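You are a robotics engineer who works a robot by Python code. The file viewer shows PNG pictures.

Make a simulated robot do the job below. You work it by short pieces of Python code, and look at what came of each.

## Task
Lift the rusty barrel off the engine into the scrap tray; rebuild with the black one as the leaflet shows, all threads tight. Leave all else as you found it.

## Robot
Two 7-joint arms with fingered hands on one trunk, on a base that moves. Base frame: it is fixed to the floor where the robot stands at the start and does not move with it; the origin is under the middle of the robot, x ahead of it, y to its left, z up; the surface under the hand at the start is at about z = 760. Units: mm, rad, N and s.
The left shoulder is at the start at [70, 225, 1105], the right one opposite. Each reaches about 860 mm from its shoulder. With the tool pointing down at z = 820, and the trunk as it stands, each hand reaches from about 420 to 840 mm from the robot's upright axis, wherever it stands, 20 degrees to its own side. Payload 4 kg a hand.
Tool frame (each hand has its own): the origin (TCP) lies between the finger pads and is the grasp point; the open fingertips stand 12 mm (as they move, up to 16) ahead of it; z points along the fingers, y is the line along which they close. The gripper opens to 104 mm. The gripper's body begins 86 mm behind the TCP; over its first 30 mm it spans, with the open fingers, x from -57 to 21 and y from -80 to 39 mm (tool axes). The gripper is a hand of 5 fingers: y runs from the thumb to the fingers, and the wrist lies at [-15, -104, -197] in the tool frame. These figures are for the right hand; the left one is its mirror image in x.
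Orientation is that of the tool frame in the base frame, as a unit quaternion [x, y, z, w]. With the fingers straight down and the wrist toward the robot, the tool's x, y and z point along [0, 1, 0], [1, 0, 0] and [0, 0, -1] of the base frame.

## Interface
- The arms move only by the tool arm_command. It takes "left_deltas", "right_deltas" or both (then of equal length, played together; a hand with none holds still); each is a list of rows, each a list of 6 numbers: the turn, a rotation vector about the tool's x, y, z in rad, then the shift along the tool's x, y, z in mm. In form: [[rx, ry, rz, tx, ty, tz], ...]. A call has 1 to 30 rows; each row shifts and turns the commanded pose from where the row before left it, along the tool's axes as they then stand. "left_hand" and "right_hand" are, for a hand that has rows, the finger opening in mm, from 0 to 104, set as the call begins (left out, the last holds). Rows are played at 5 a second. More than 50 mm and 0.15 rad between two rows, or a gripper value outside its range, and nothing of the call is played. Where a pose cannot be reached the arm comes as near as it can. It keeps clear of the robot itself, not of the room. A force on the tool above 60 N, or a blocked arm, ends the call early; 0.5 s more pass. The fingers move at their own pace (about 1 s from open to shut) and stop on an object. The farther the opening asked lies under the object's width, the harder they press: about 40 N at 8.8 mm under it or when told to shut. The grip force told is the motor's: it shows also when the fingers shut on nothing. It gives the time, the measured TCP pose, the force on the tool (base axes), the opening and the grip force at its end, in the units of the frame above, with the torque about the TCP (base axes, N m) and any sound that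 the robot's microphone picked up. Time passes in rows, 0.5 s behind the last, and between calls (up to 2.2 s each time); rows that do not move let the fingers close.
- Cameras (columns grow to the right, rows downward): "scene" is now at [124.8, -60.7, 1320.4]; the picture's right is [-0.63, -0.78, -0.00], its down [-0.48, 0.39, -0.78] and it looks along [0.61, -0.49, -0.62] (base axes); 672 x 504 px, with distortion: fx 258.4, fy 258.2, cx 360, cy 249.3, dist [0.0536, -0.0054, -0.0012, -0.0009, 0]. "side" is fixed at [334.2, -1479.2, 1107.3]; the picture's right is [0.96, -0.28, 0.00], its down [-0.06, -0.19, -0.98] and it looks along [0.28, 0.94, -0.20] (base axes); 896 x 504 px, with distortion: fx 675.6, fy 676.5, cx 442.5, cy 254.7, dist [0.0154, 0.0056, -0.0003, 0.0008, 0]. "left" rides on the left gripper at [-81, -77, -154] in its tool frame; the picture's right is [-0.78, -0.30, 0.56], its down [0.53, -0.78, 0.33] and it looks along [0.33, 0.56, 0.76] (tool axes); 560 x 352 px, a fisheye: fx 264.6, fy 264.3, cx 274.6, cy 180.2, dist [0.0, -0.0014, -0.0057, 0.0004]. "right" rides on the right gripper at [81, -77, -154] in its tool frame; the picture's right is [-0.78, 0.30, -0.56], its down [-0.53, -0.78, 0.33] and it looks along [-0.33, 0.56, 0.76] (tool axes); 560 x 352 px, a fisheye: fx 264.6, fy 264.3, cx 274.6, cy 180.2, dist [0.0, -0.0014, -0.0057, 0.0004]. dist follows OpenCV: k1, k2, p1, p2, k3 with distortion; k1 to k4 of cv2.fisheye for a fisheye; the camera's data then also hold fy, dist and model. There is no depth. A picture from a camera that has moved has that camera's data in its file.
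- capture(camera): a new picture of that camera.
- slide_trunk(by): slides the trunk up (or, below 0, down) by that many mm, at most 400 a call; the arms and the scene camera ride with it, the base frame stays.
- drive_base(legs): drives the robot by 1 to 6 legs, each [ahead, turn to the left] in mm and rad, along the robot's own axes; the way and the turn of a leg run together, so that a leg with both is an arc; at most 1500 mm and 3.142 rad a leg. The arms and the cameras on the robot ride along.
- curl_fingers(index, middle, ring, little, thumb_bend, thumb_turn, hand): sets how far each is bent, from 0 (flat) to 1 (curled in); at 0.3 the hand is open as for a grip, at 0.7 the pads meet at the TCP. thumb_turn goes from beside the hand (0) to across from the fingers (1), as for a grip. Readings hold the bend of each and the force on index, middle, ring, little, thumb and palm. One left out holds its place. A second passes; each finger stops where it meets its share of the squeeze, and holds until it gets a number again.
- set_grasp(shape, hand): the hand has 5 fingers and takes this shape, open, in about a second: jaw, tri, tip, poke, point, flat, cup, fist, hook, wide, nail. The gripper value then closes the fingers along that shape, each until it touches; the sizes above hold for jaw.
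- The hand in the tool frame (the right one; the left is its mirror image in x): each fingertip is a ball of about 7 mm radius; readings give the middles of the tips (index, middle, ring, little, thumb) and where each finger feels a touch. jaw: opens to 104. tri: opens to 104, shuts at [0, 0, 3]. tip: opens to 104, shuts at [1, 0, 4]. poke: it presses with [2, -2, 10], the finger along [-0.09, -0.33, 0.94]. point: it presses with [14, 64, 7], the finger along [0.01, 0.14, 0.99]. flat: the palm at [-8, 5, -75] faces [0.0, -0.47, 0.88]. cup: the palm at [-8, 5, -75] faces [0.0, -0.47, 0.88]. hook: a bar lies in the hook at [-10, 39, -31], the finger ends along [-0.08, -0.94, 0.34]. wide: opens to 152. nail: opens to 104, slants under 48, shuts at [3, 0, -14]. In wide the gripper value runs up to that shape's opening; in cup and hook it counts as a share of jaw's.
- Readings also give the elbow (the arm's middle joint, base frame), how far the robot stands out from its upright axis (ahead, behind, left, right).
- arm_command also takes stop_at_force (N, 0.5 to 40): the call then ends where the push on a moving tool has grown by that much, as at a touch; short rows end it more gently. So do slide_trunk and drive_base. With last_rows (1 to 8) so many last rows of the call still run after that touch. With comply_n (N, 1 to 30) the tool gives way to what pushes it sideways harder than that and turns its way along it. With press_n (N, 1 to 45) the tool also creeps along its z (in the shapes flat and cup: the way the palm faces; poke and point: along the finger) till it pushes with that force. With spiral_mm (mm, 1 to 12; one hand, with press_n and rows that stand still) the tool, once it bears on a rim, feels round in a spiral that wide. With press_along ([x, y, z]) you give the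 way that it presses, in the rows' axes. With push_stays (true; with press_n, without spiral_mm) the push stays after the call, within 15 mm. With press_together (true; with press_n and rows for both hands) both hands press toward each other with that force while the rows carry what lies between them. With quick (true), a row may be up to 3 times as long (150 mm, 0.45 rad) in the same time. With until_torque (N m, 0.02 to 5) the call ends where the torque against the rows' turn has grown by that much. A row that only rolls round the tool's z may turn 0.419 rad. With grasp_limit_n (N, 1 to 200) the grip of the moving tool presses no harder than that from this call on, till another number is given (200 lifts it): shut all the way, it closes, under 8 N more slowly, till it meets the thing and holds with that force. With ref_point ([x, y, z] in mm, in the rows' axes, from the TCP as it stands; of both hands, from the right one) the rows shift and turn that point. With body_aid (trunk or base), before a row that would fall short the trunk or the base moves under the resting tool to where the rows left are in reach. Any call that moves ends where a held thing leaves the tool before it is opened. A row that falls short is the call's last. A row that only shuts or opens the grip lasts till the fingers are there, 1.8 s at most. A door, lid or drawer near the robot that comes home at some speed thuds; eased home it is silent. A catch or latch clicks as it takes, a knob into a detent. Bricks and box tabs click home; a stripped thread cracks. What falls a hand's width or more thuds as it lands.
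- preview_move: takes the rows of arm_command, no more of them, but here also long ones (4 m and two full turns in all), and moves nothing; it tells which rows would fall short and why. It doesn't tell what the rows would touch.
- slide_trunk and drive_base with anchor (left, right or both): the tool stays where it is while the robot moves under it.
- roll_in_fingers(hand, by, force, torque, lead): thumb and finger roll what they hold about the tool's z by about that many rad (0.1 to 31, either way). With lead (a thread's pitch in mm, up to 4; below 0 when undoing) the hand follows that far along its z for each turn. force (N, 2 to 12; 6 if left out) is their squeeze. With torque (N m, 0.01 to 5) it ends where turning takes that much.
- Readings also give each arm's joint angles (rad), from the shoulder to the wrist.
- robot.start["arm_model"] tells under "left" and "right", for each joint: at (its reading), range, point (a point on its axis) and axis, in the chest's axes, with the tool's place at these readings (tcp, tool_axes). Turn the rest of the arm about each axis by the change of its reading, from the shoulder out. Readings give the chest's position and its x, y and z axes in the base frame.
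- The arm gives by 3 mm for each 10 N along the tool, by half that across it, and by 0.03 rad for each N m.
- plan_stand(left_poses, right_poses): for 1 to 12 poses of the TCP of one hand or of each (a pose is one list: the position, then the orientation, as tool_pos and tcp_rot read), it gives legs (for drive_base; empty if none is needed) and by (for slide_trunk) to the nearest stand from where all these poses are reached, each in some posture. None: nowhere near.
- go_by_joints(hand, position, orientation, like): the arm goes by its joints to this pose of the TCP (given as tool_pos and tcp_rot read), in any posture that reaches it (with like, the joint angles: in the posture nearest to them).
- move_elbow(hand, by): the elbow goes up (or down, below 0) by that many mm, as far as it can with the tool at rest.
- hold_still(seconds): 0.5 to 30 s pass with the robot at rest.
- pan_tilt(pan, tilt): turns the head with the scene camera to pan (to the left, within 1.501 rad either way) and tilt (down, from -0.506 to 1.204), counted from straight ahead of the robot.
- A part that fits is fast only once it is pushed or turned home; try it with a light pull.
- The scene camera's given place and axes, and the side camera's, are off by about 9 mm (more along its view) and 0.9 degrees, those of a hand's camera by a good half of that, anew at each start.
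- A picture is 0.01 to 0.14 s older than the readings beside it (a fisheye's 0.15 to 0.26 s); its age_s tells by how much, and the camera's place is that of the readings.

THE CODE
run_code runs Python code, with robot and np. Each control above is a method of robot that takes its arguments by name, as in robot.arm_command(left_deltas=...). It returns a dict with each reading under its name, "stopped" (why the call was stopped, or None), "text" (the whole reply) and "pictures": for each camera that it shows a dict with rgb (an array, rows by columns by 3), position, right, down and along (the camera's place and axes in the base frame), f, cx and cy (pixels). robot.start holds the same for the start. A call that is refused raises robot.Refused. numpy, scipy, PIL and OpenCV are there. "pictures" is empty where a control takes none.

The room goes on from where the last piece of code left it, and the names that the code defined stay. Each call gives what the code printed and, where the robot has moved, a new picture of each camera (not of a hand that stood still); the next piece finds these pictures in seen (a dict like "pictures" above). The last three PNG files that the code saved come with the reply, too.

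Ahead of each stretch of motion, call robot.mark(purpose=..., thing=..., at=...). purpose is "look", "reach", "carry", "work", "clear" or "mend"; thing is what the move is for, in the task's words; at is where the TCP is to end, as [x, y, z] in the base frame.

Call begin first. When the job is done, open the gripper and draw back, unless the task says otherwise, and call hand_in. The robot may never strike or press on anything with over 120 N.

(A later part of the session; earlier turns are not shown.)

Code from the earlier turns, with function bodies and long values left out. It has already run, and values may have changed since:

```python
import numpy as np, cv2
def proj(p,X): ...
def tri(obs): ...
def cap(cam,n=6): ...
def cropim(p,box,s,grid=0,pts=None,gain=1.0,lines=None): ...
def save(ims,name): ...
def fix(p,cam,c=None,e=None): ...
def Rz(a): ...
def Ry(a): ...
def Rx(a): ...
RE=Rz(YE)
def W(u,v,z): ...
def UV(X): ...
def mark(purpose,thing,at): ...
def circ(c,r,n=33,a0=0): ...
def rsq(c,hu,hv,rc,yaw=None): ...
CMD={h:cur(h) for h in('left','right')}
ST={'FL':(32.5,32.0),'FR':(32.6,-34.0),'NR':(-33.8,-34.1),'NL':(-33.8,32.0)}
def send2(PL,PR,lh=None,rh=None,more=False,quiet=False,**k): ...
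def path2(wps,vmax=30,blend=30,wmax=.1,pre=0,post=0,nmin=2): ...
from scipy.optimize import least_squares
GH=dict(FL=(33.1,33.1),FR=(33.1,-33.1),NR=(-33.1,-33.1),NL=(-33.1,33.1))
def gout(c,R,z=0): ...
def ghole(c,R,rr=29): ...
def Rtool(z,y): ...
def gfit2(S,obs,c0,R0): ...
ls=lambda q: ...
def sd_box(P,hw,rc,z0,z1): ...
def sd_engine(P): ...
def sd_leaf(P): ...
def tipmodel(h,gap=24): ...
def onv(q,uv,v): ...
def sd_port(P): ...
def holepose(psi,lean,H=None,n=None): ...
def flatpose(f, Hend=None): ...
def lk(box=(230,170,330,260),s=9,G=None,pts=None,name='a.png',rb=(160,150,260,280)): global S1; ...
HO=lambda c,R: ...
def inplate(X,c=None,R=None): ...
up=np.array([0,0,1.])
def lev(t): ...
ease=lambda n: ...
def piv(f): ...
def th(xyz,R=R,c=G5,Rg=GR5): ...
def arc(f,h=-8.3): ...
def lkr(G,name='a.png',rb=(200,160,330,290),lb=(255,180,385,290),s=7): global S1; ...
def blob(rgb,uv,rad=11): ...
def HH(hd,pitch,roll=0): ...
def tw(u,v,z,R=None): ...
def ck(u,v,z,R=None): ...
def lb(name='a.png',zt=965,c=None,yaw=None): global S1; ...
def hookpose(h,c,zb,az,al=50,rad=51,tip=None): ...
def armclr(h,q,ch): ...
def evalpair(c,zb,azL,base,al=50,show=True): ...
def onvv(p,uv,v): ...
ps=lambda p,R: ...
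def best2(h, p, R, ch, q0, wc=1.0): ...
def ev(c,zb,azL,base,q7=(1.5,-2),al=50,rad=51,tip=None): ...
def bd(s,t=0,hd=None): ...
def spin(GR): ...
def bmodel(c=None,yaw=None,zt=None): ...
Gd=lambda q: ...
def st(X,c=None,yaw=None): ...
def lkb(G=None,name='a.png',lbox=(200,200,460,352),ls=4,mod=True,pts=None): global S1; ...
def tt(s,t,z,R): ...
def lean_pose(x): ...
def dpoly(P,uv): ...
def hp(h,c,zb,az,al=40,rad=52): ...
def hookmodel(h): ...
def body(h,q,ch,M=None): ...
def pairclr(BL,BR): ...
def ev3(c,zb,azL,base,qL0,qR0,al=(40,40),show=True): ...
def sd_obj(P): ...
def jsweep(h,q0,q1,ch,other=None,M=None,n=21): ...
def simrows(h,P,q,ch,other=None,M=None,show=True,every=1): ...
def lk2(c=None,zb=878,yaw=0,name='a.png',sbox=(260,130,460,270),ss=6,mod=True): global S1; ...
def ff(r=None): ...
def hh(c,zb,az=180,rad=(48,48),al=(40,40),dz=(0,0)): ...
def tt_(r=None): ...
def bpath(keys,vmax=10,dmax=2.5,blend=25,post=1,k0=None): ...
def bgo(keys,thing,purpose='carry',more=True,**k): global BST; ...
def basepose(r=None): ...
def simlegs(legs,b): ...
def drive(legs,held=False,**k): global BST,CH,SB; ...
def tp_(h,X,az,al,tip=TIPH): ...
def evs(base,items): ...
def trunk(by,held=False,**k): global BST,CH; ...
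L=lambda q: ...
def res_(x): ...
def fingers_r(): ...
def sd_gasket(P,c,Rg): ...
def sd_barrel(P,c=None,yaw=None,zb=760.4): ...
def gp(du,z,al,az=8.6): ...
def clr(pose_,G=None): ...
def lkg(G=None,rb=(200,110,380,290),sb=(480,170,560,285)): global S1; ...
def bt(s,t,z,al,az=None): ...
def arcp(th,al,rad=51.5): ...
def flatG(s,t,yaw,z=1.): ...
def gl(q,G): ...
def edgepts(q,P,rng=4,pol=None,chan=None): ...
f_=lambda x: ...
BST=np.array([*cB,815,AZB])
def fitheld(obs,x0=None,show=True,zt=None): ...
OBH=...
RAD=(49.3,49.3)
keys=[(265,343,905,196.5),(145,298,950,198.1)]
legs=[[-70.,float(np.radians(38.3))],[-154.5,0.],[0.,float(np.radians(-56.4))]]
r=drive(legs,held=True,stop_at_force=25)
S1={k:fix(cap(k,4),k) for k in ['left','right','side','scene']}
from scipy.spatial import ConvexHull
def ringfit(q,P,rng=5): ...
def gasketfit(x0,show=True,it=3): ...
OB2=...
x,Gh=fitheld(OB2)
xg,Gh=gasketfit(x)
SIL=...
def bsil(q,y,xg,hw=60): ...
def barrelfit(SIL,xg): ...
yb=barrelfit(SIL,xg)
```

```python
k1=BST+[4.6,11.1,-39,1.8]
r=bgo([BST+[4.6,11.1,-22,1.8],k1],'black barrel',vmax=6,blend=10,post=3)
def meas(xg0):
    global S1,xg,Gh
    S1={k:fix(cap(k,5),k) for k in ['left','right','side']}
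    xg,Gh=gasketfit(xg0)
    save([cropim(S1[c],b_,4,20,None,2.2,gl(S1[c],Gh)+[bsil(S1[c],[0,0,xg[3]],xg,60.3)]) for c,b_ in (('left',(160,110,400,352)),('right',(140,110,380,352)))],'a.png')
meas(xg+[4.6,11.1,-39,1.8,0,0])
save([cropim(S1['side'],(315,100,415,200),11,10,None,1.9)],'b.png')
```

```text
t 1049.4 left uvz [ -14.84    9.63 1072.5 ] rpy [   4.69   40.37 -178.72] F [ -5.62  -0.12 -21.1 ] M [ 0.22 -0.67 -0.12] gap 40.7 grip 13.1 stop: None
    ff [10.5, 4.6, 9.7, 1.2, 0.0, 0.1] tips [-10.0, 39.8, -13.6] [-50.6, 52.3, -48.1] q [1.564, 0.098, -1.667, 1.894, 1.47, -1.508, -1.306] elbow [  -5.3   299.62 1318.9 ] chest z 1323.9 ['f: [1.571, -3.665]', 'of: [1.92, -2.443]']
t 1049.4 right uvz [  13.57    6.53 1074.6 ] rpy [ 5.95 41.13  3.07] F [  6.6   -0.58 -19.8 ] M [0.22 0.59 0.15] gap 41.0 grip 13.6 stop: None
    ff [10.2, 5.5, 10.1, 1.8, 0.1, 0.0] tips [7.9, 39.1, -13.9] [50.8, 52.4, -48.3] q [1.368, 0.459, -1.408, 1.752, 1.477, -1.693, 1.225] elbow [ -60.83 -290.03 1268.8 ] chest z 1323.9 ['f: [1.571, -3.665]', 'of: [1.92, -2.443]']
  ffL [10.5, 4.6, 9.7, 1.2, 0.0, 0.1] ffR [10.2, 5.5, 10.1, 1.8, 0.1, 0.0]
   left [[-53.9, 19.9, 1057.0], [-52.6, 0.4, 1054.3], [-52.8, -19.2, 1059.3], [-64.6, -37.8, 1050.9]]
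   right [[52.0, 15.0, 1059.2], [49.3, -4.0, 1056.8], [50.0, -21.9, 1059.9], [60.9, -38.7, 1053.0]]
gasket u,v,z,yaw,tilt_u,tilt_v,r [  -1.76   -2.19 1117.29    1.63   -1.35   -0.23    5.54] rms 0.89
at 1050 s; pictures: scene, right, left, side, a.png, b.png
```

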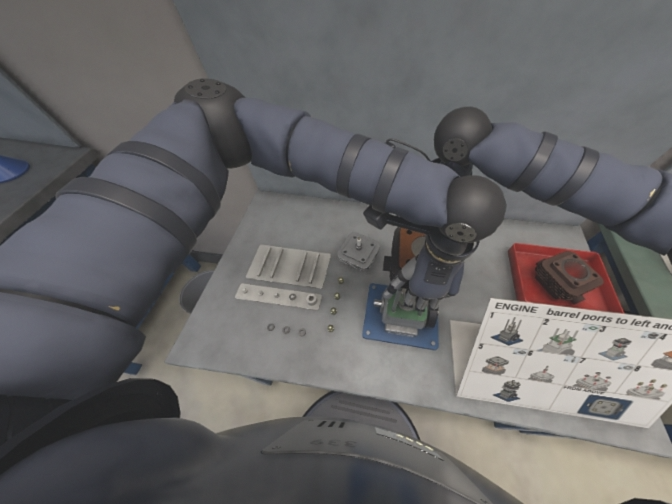

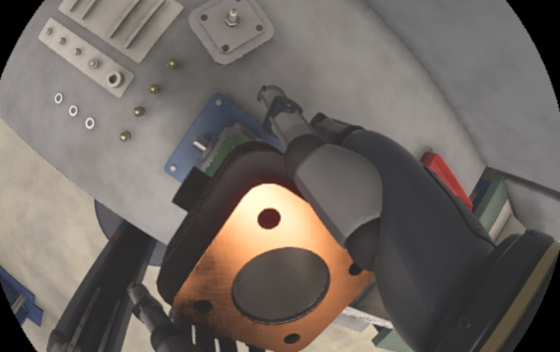

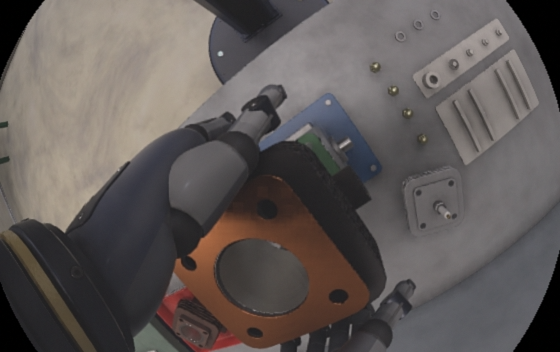

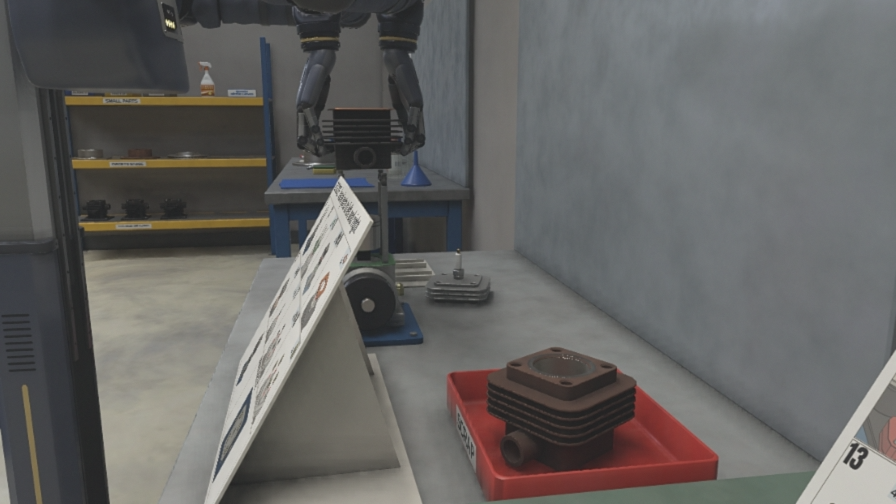

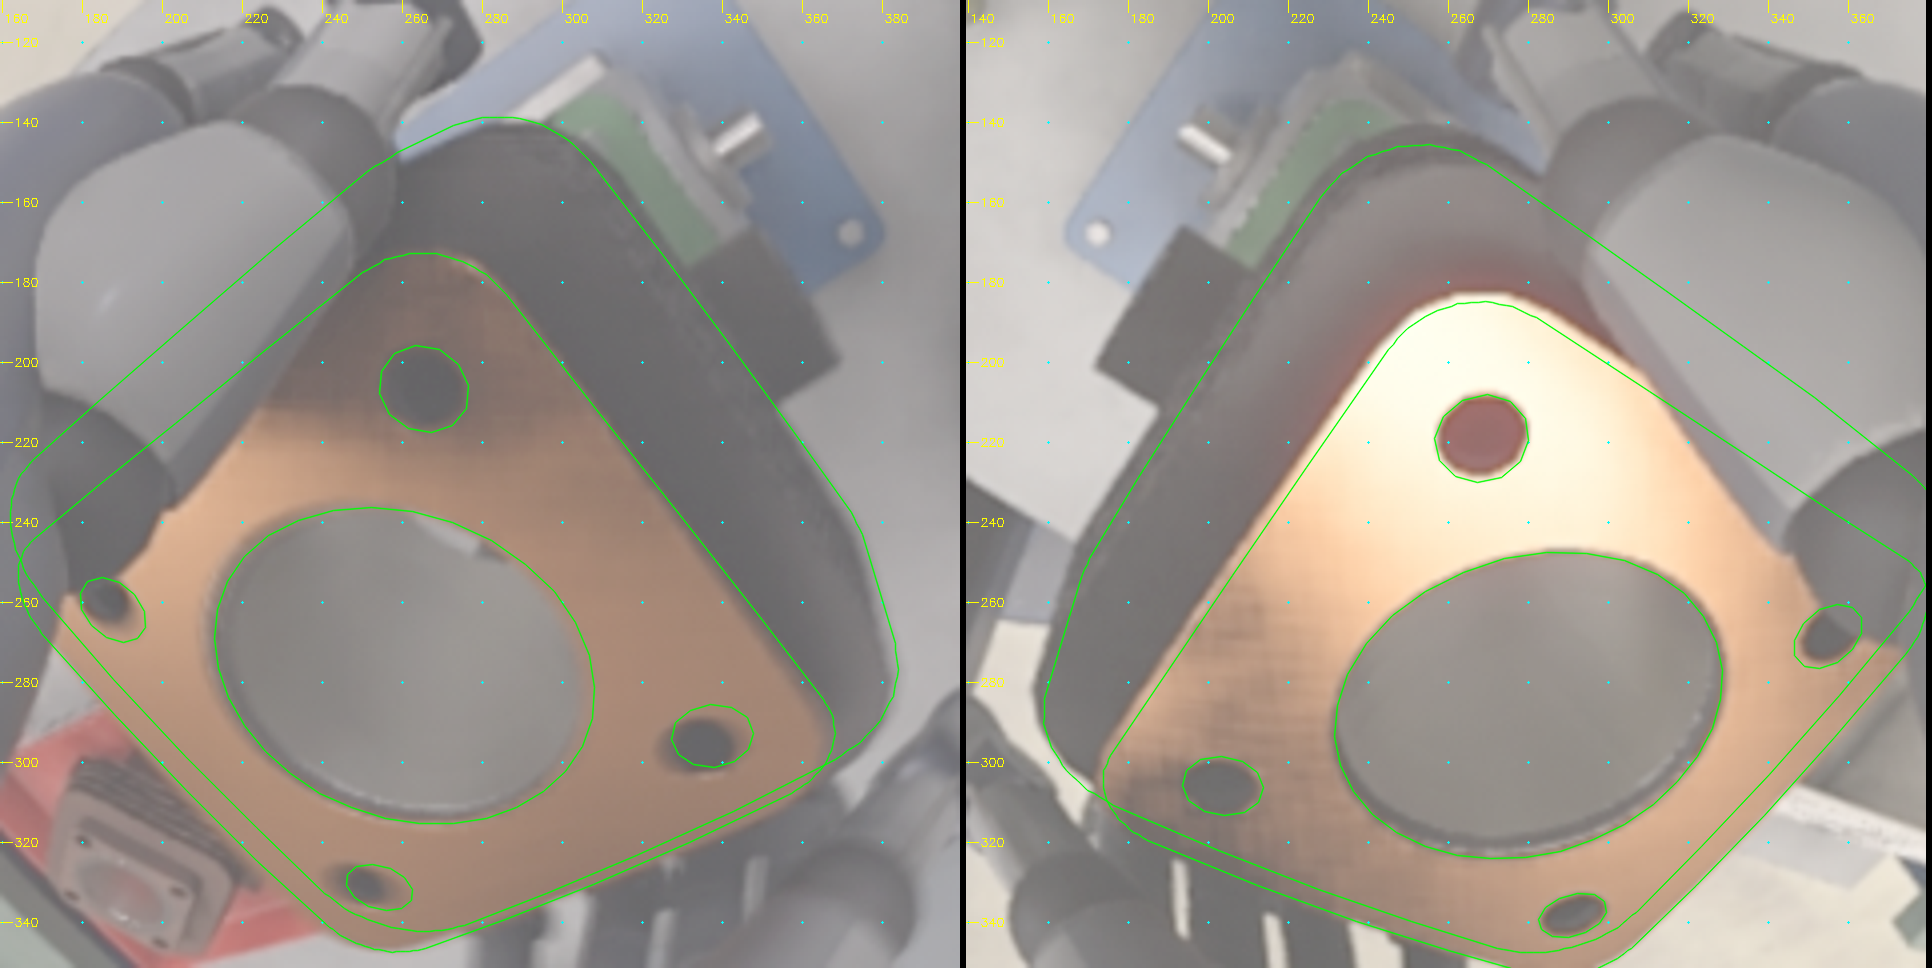

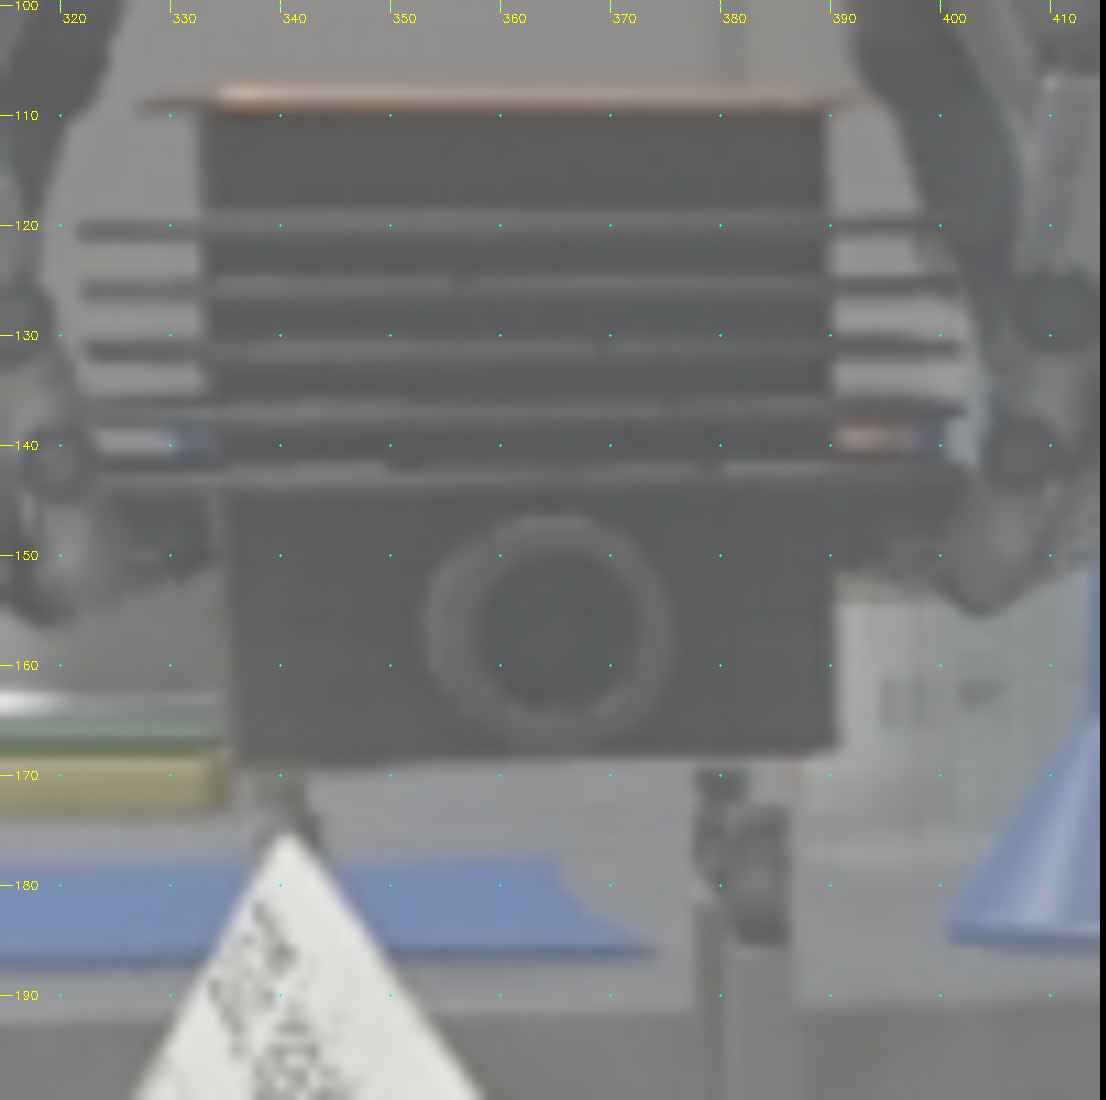

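```python
k1=BST+[-1.2,.7,-3,.4]
r=bgo([k1,k1+[0,0,-14,0]],'black barrel',purpose='work',vmax=2,blend=1,post=3)
S1['side']=fix(cap('side',3),'side'); save([cropim(S1['side'],(315,100,415,200),8,10,None,1.9)],'b.png')
```

```text
t 1053.1 left uvz [ -15.99    9.1  1056.  ] rpy [   4.68   40.11 -178.47] F [ -6.21   0.62 -21.1 ] M [ 0.18 -0.65 -0.13] gap 40.7 grip 12.8 stop: None
    ff [11.9, 5.5, 9.2, 0.0, 0.1, 0.0] tips [-10.0, 39.8, -13.6] [-50.6, 52.3, -48.1] q [1.536, 0.094, -1.693, 1.888, 1.438, -1.487, -1.297] elbow [  -7.07  294.7  1311.6 ] chest z 1323.9 ['f: [1.571, -3.665]', 'of: [1.92, -2.443]']
t 1053.1 right uvz [  11.32    7.79 1060.5 ] rpy [ 5.41 41.24  3.22] F [  7.1   -0.52 -19.3 ] M [0.2  0.64 0.16] gap 41.1 grip 13.4 stop: None
    ff [9.5, 4.0, 9.2, 4.6, 0.0, 0.0] tips [7.4, 39.9, -13.6] [50.8, 52.4, -48.3] q [1.344, 0.454, -1.426, 1.749, 1.447, -1.677, 1.22] elbow [ -60.44 -290.89 1261.3 ] chest z 1323.9 ['f: [1.571, -3.665]', 'of: [1.92, -2.443]']
  ffL [11.9, 5.5, 9.2, 0.0, 0.1, 0.0] ffR [9.5, 4.0, 9.2, 4.6, 0.0, 0.0]
   left [[-55.1, 19.2, 1040.7], [-53.8, -1.4, 1038.8], [-53.9, -19.9, 1043.0], [-66.2, -37.3, 1034.6]]
   right [[50.0, 16.0, 1044.2], [47.6, -2.2, 1041.5], [49.1, -20.3, 1044.9], [59.2, -39.4, 1038.3]]
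at 1053 s; pictures: scene, right, left, side, b.png
```

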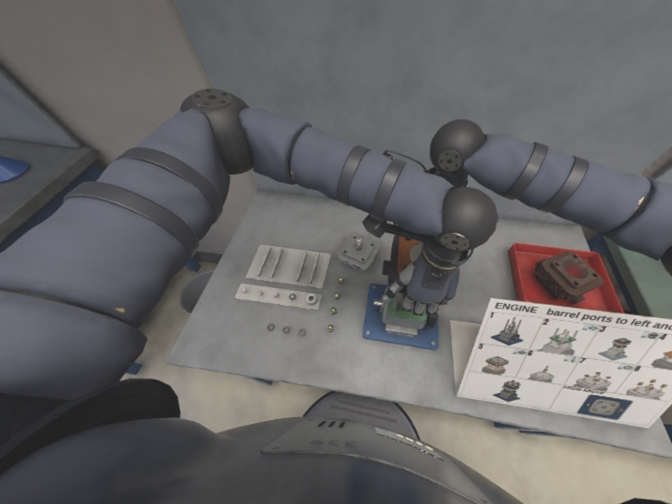

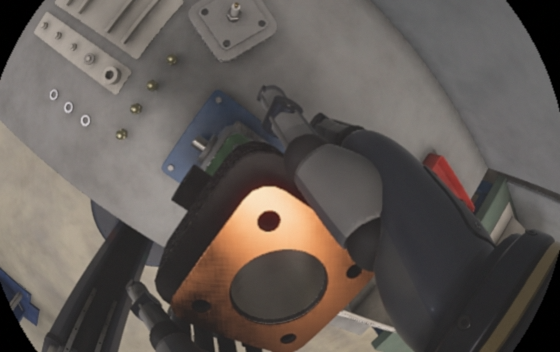

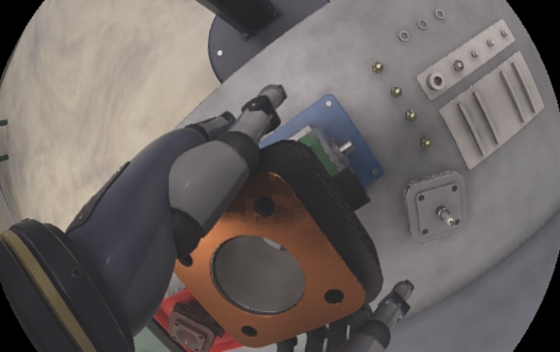

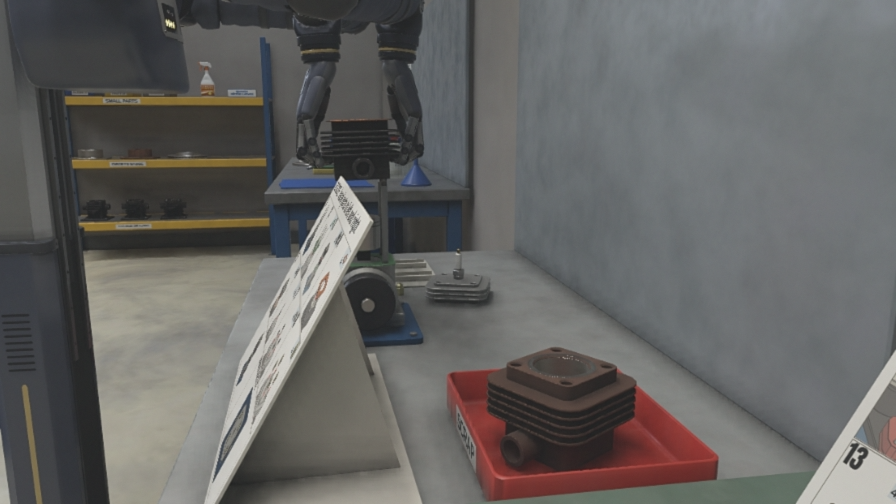

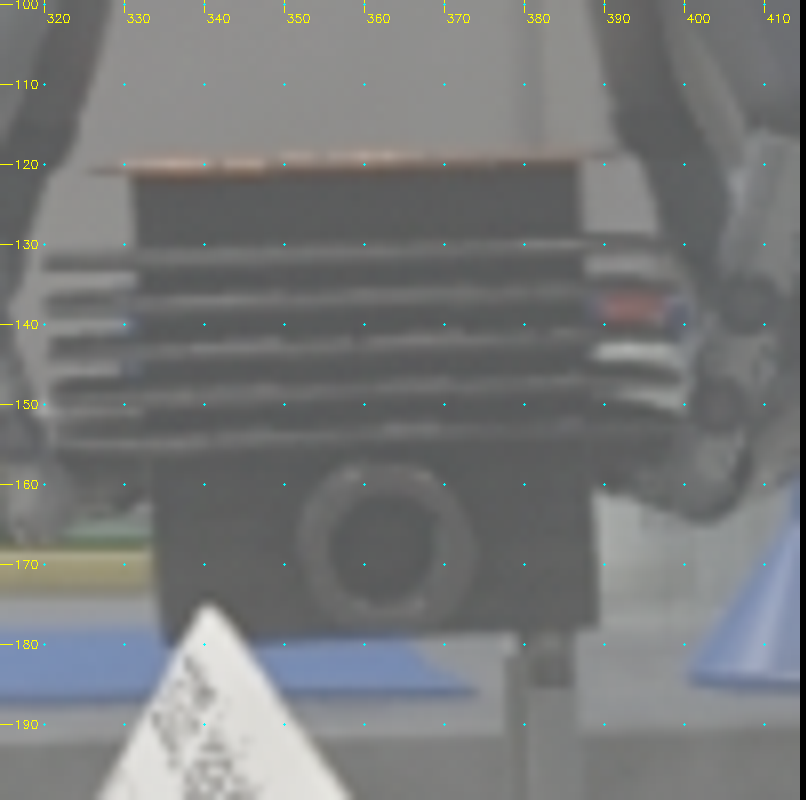

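```python
DZ=(2.2,0)
k1=BST+[1.8,0,0,0]; k1[2]=990; k2=k1.copy(); k2[2]=956
r=bgo([k1,k2],'black barrel',purpose='work',vmax=4,blend=1,post=3)
meas(xg+[0,0,-91,0,0,0]); save([cropim(S1['side'],(315,150,415,250),8,10,None,1.9)],'b.png')
```

```text
t 1058.2 left uvz [-14.89   9.22 985.4 ] rpy [   4.63   40.22 -178.4 ] F [ -7.64  -1.85 -20.3 ] M [ 0.23 -0.72 -0.15] gap 40.7 grip 14.1 stop: None
    ff [10.5, 4.4, 10.0, 3.4, 0.0, 0.0] tips [-9.2, 39.6, -13.2] [-50.6, 52.3, -48.1] q [1.428, 0.077, -1.819, 1.822, 1.304, -1.384, -1.304] elbow [  -7.89  292.09 1274.1 ] chest z 1324.9 ['f: [1.222, -3.665]', 'of: [1.92, -2.443]']
t 1058.2 right uvz [ 12.11   7.97 985.5 ] rpy [ 5.67 40.71  3.13] F [  4.98  -0.46 -17.  ] M [0.07 0.53 0.06] gap 41.1 grip 11.1 stop: None
    ff [9.8, 4.9, 7.1, 0.1, 0.0, 0.0] tips [7.4, 39.9, -13.6] [50.8, 52.4, -48.3] q [1.225, 0.447, -1.494, 1.695, 1.314, -1.559, 1.185] elbow [ -68.32 -286.93 1222.3 ] chest z 1324.9 ['f: [1.222, -3.665]', 'of: [1.92, -2.443]']
  ffL [10.5, 4.4, 10.0, 3.4, 0.0, 0.0] ffR [9.8, 4.9, 7.1, 0.1, 0.0, 0.0]
   left [[-53.6, 18.5, 969.9], [-52.6, -1.0, 967.9], [-52.3, -20.2, 970.4], [-63.6, -37.4, 964.5]]
   right [[51.0, 16.1, 969.6], [48.5, -2.1, 966.8], [49.5, -20.8, 972.0], [61.3, -38.3, 963.6]]
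gasket u,v,z,yaw,tilt_u,tilt_v,r [  -0.23   -3.85 1026.67    0.87   -0.04    0.85    5.37] rms 0.98
at 1058 s; pictures: scene, right, left, side, a.png, b.png
```

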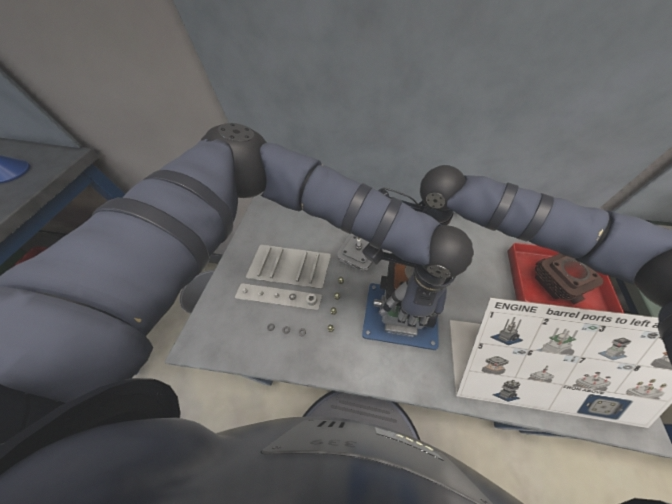

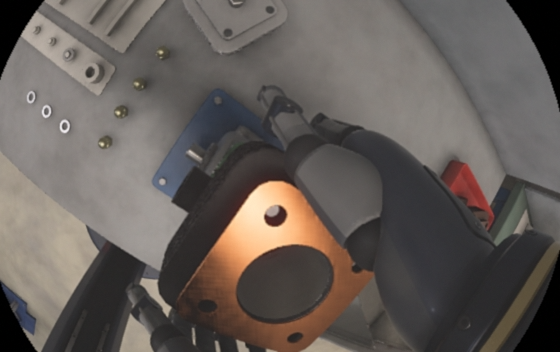

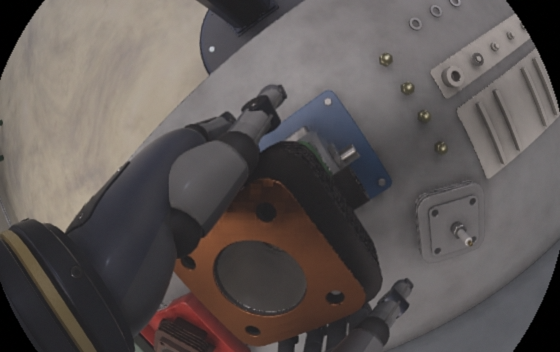

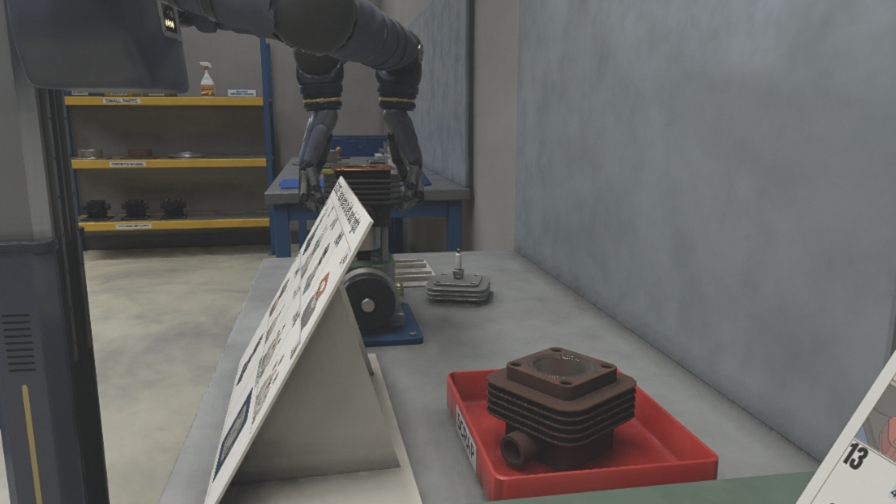

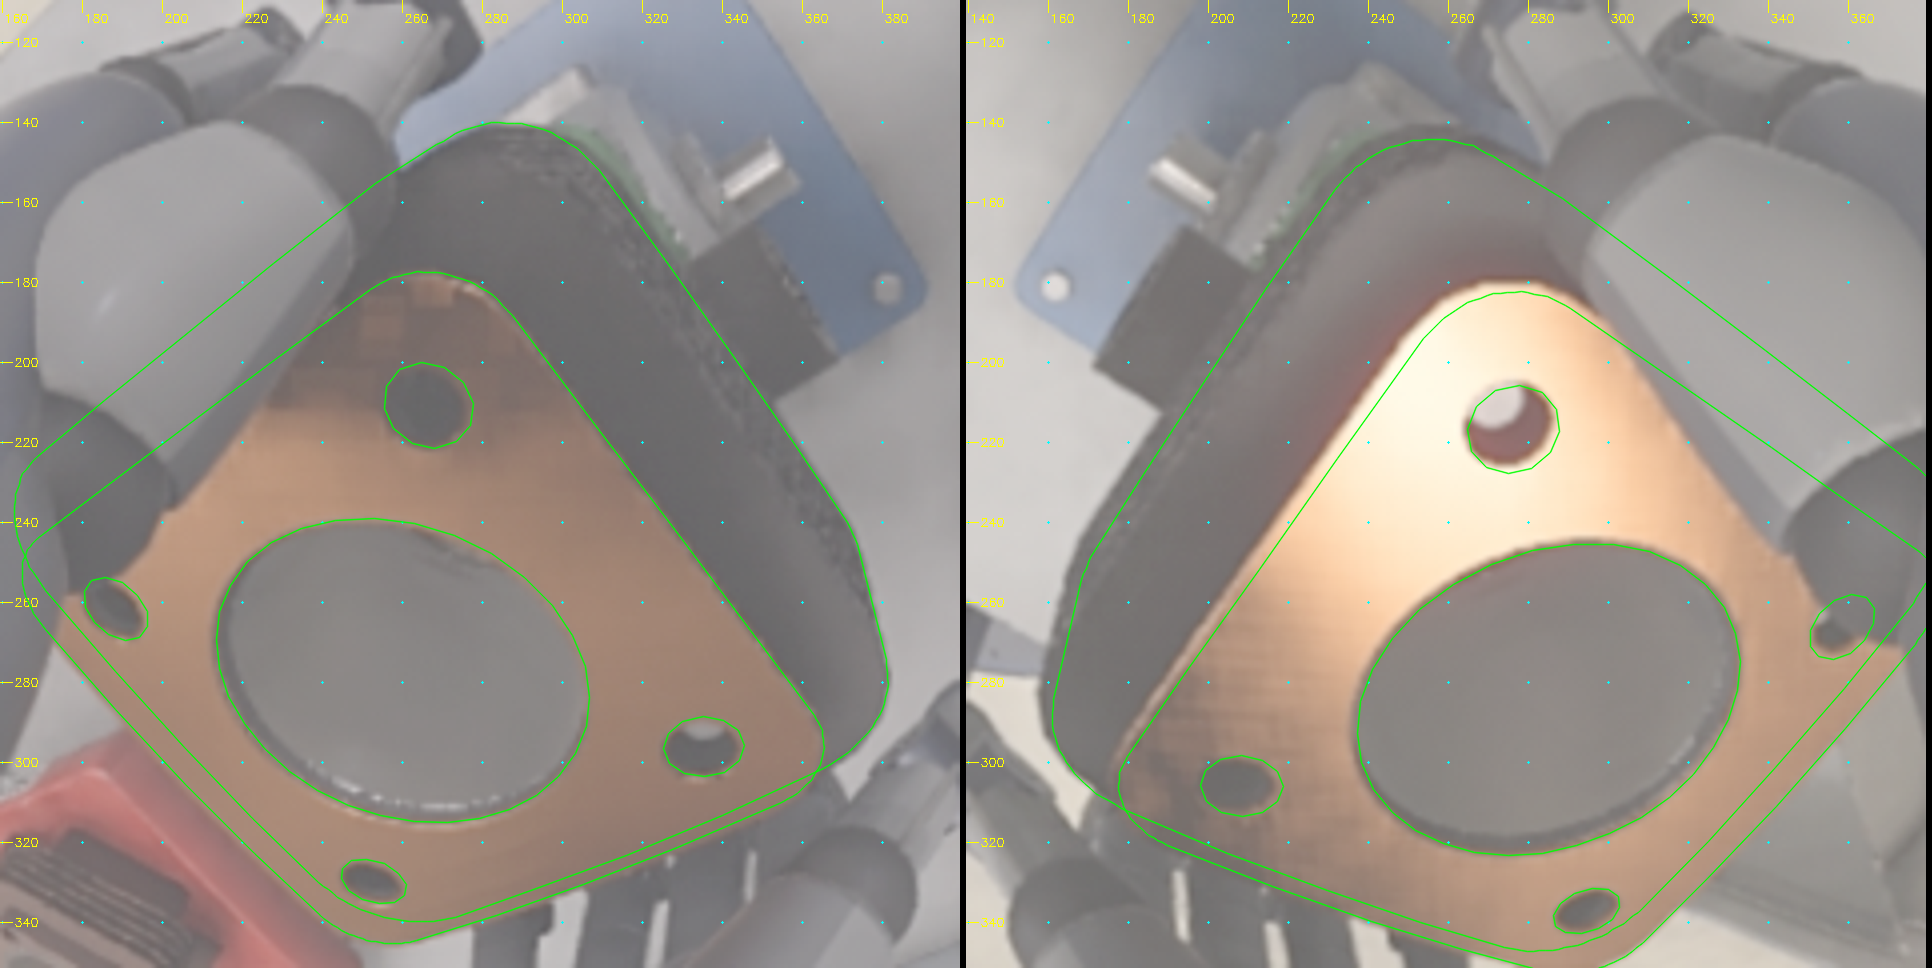

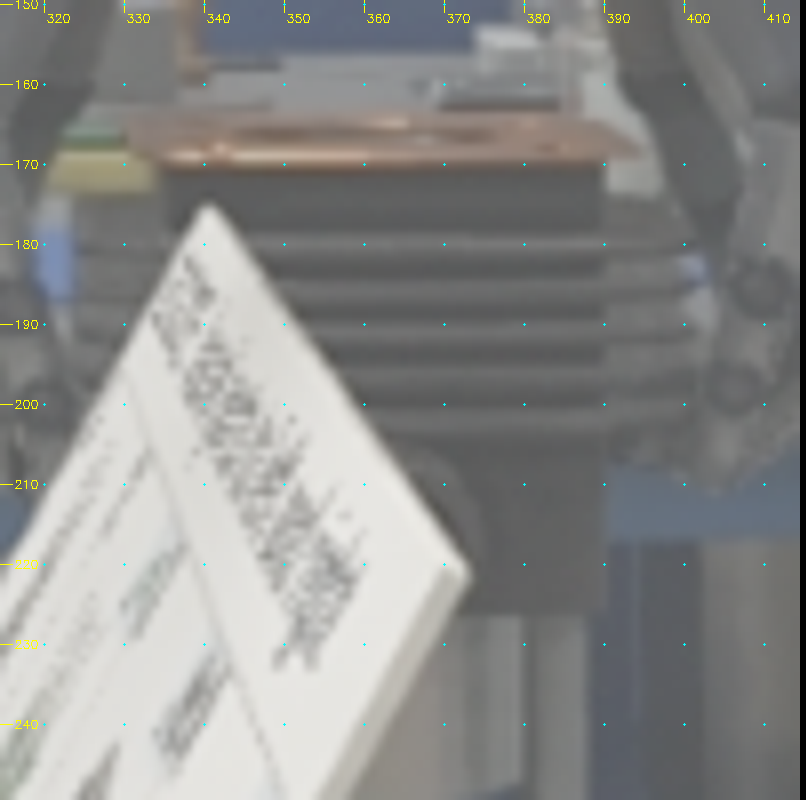

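```python
ims=[]
for c,b_ in (('right',(255,195,297,235)),('left',(315,275,357,315)),('left',(246,190,288,230))):
    q=S1[c]; ims.append(cropim(q,b_,14,5,None,1.6 if c=='right' else 2.6,[proj(q,circ(W(*ST[k],1019.5),3.8,17)) for k in ('FL','NL')]+gl(q,Gh)[2:]))
save(ims,'a.png')
```

```text
at 1058 s; pictures: a.png
```

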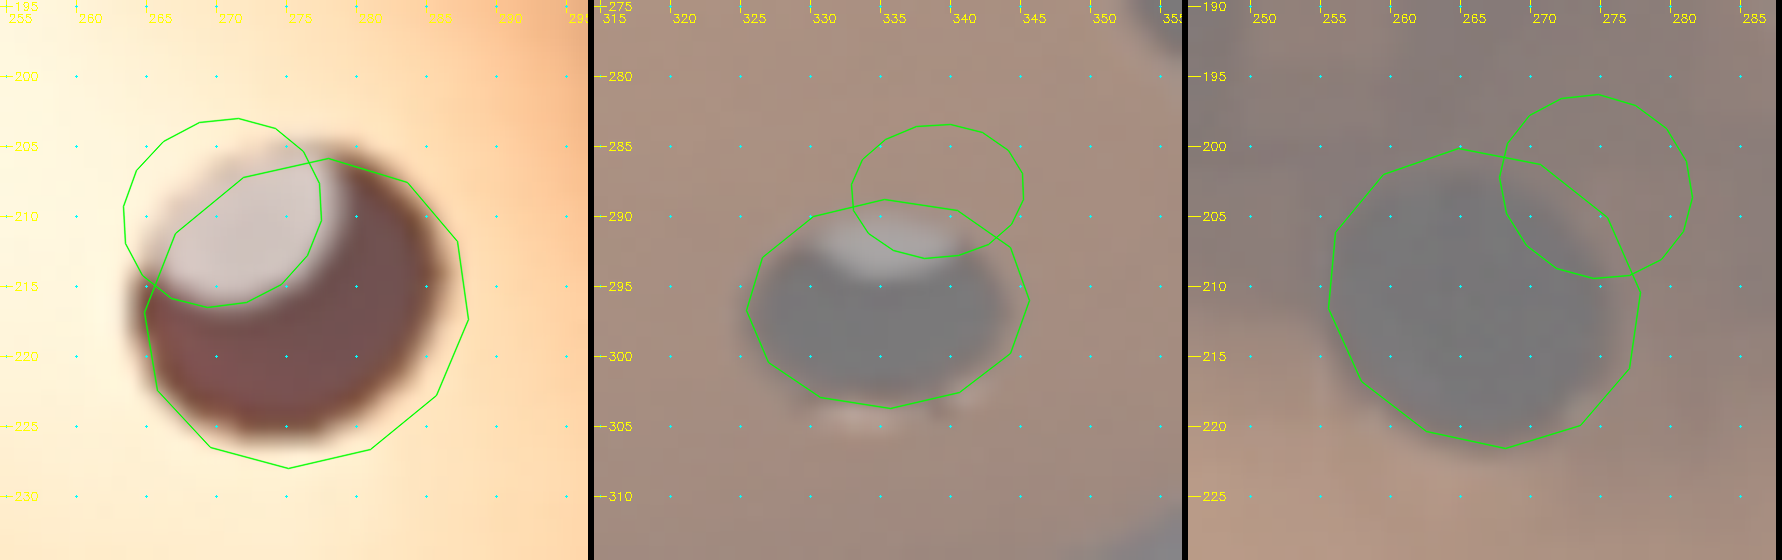

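```python
Xs,e1=tri([(S1['right'],(271.7,209.9)),(S1['left'],(335.6,289.7))]); Xh,e2=tri([(S1['right'],(275.2,215.3)),(S1['left'],(335,296.4))])
print(UV(Xs),e1,UV(Xh),e2,'offset',UV(Xh)-UV(Xs))
```

```text
[  32.62   30.21 1018.83] [array([1.2, 0.9]), array([ 1.1, -0.8])] [  32.55   29.86 1025.4 ] [array([1. , 0.8]), array([ 0.9, -0.7])] offset [-0.07 -0.35  6.57]
at 1058 s; pictures: none, as the robot has not moved
```

```python
k1=BST.copy(); k1[2]=938
r=bgo([k1],'black barrel',purpose='work',vmax=2,post=3)
S1={k:fix(cap(k,3),k) for k in ['left','right','side']}
save([cropim(S1[c],b_,3,20,None,2.0) for c,b_ in (('left',(160,130,400,352)),('right',(140,130,380,352)))]+[cropim(S1['side'],(320,150,410,240),6,10,None,1.9)],'a.png')
```

```text
t 1061.7 left uvz [-15.3   10.18 968.1 ] rpy [   4.69   40.26 -178.46] F [ -8.4   -1.33 -21.7 ] M [ 0.2  -0.73 -0.33] gap 40.7 grip 15.1 stop: None
    ff [10.4, 2.8, 8.1, 9.3, 0.0, 0.1] tips [-8.9, 39.9, -14.2] [-50.6, 52.3, -48.1] q [1.398, 0.073, -1.845, 1.801, 1.271, -1.36, -1.309] elbow [ -11.62  289.37 1262.5 ] chest z 1324.7 ['f: [1.222, -3.665]', 'of: [1.92, -2.443]']
t 1061.7 right uvz [ 11.58   7.31 966.2 ] rpy [ 5.87 40.69  3.2 ] F [  4.67   0.52 -18.2 ] M [0.17 0.63 0.09] gap 41.1 grip 11.2 stop: None
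    ff [8.7, 4.3, 9.1, 0.4, 0.1, 0.1] tips [7.7, 38.9, -13.9] [50.8, 52.4, -48.3] q [1.21, 0.442, -1.527, 1.669, 1.3, -1.515, 1.173] elbow [ -71.09 -288.25 1216.3 ] chest z 1324.7 ['f: [1.222, -3.665]', 'of: [1.92, -2.443]']
  ffL [10.4, 2.8, 8.1, 9.3, 0.0, 0.1] ffR [8.7, 4.3, 9.1, 0.4, 0.1, 0.1]
   left [[-54.9, 19.2, 953.1], [-51.5, 0.2, 950.9], [-51.7, -19.5, 953.7], [-63.8, -36.1, 947.5]]
   right [[49.9, 15.7, 951.2], [49.1, -3.0, 946.8], [49.2, -21.0, 951.2], [60.7, -39.0, 944.2]]
at 1062 s; pictures: scene, right, left, side, a.png
```

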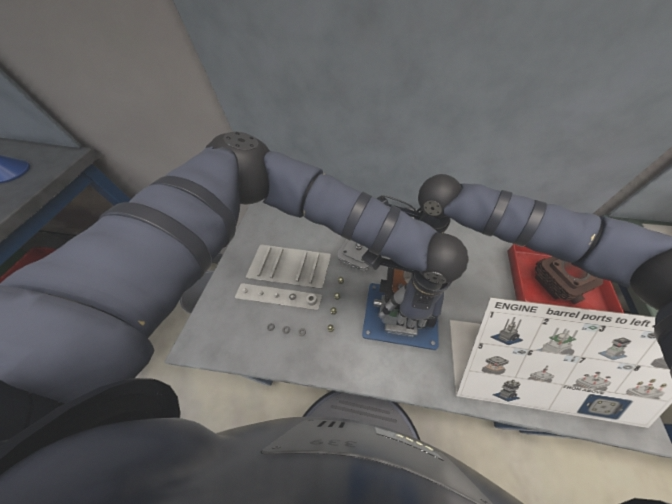

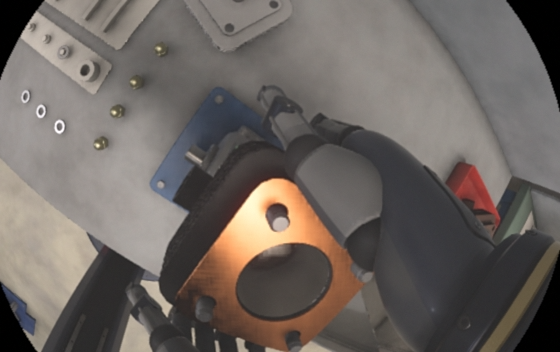

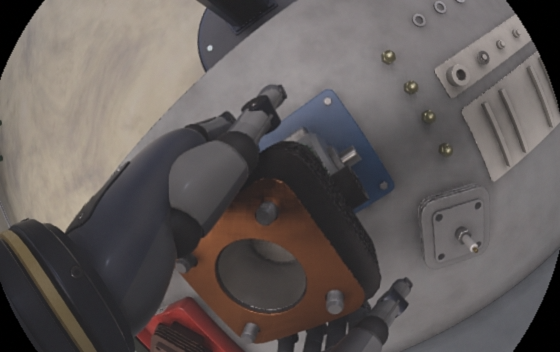

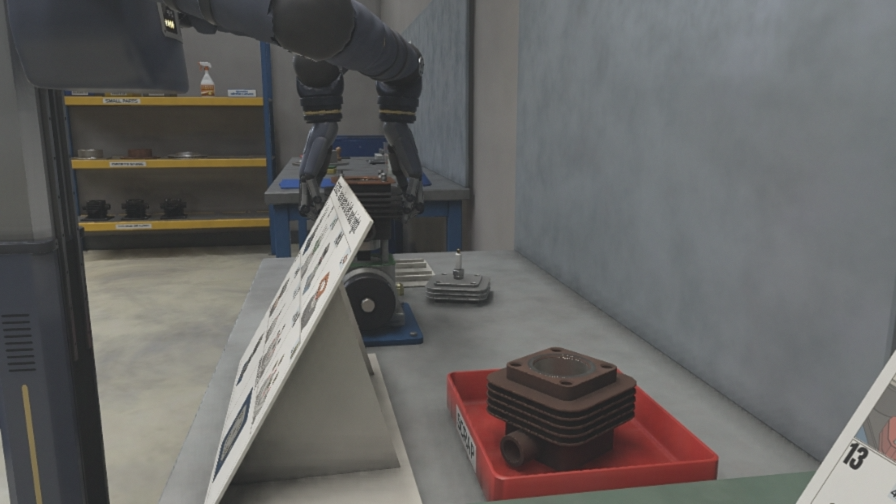

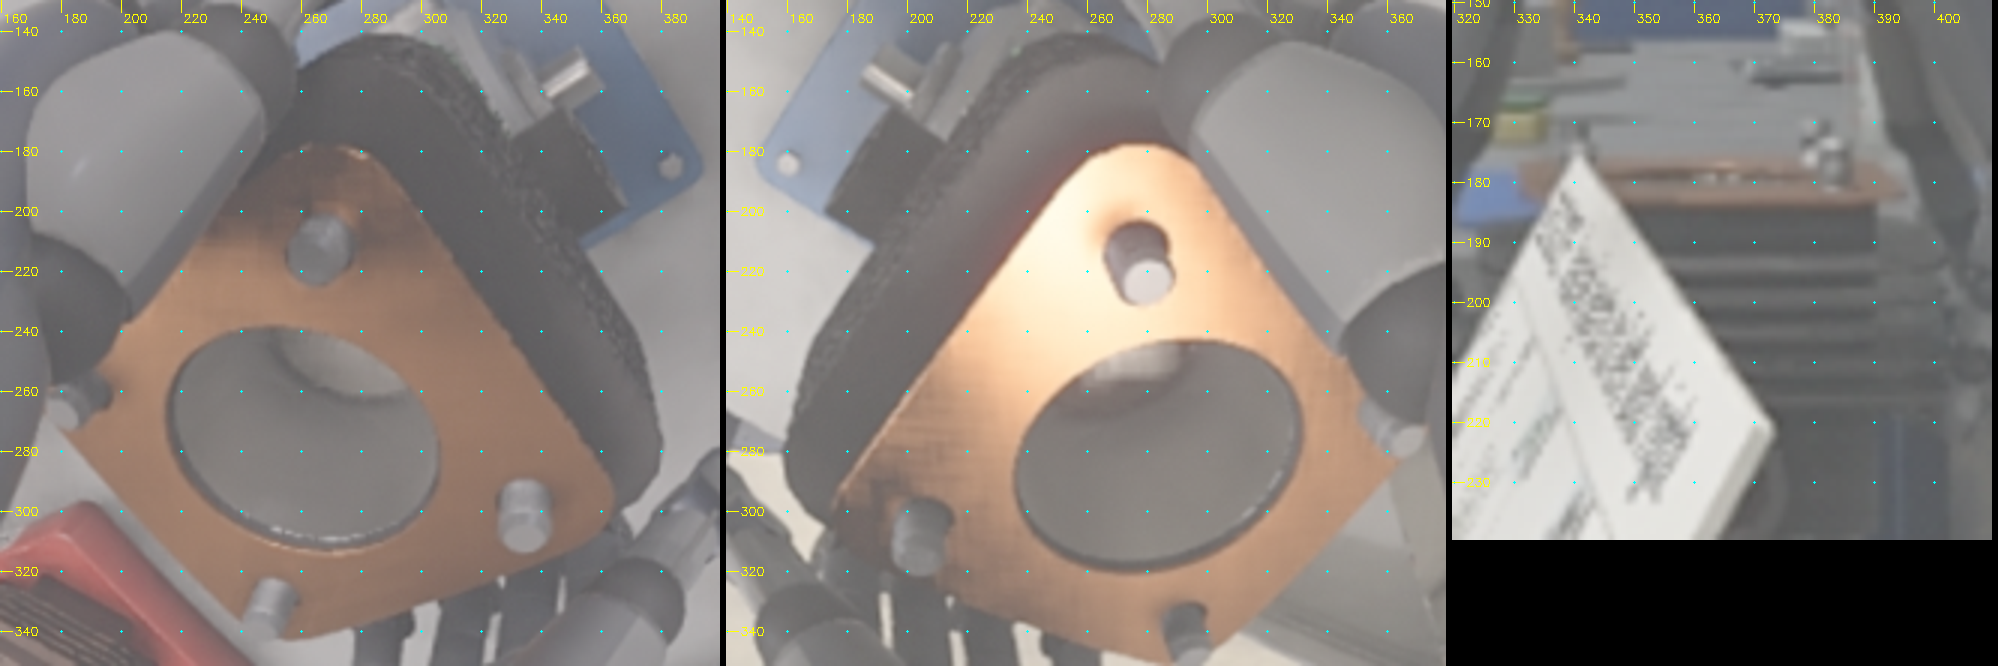

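```python
c_=(BST[0]-1.0,BST[1]); az_=BST[3]
wps=[hh(c_,903,az_,RAD,dz=DZ),hh(c_,888,az_,(50,50),dz=(1.2,0)),hh(c_,877,az_,(53,53),dz=(0,0))]
PL,PR=path2(wps,vmax=3.5,blend=2,post=2)
mark('work','black barrel',PL[-1][0]); r=send2(PL,PR,more=True); ff()
S1={k:fix(cap(k,3),k) for k in ['left','right','side']}
save([cropim(S1['side'],(320,150,430,290),7,10,None,1.9)],'a.png')
```

```text
t 1066.4 left uvz [-20.33  10.13 912.5 ] rpy [   5.26   39.53 -177.67] F [ 0.41 -0.06 -0.3 ] M [-0.    0.01  0.03] gap 41.4 grip 0.0 stop: None
    ff [0.0, 0.0, 0.0, 0.0, 0.1, 0.1] tips [-7.8, 32.8, -16.4] [-50.6, 52.3, -48.1] q [1.295, 0.058, -1.913, 1.716, 1.18, -1.283, -1.325] elbow [ -18.4   287.01 1228.8 ] chest z 1325.0 ['f: [1.047, -3.665]', 'f: [1.745, -2.094]']
t 1066.4 right uvz [ 13.82   9.77 911.4 ] rpy [ 5.21 39.76  2.84] F [1.99 0.22 0.2 ] M [-0.03 -0.02  0.01] gap 41.8 grip 0.9 stop: None
    ff [0.1, 0.9, 0.9, 0.1, 0.0, 0.0] tips [8.4, 34.5, -16.9] [50.8, 52.4, -48.3] q [1.122, 0.408, -1.569, 1.571, 1.203, -1.422, 1.134] elbow [ -78.84 -278.23 1192.8 ] chest z 1325.0 ['f: [1.047, -3.665]', 'f: [1.745, -2.094]']
  ffL [0.0, 0.0, 0.0, 0.0, 0.1, 0.1] ffR [0.1, 0.9, 0.9, 0.1, 0.0, 0.0]
   left [[-56.1, 17.7, 904.1], [-55.0, 0.6, 898.5], [-54.2, -17.8, 905.4], [-69.5, -36.9, 891.5]]
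   right [[51.0, 18.8, 902.1], [48.6, -0.9, 896.0], [49.4, -18.9, 903.3], [63.4, -36.6, 890.5]]
at 1066 s; pictures: scene, right, left, side, a.png
```

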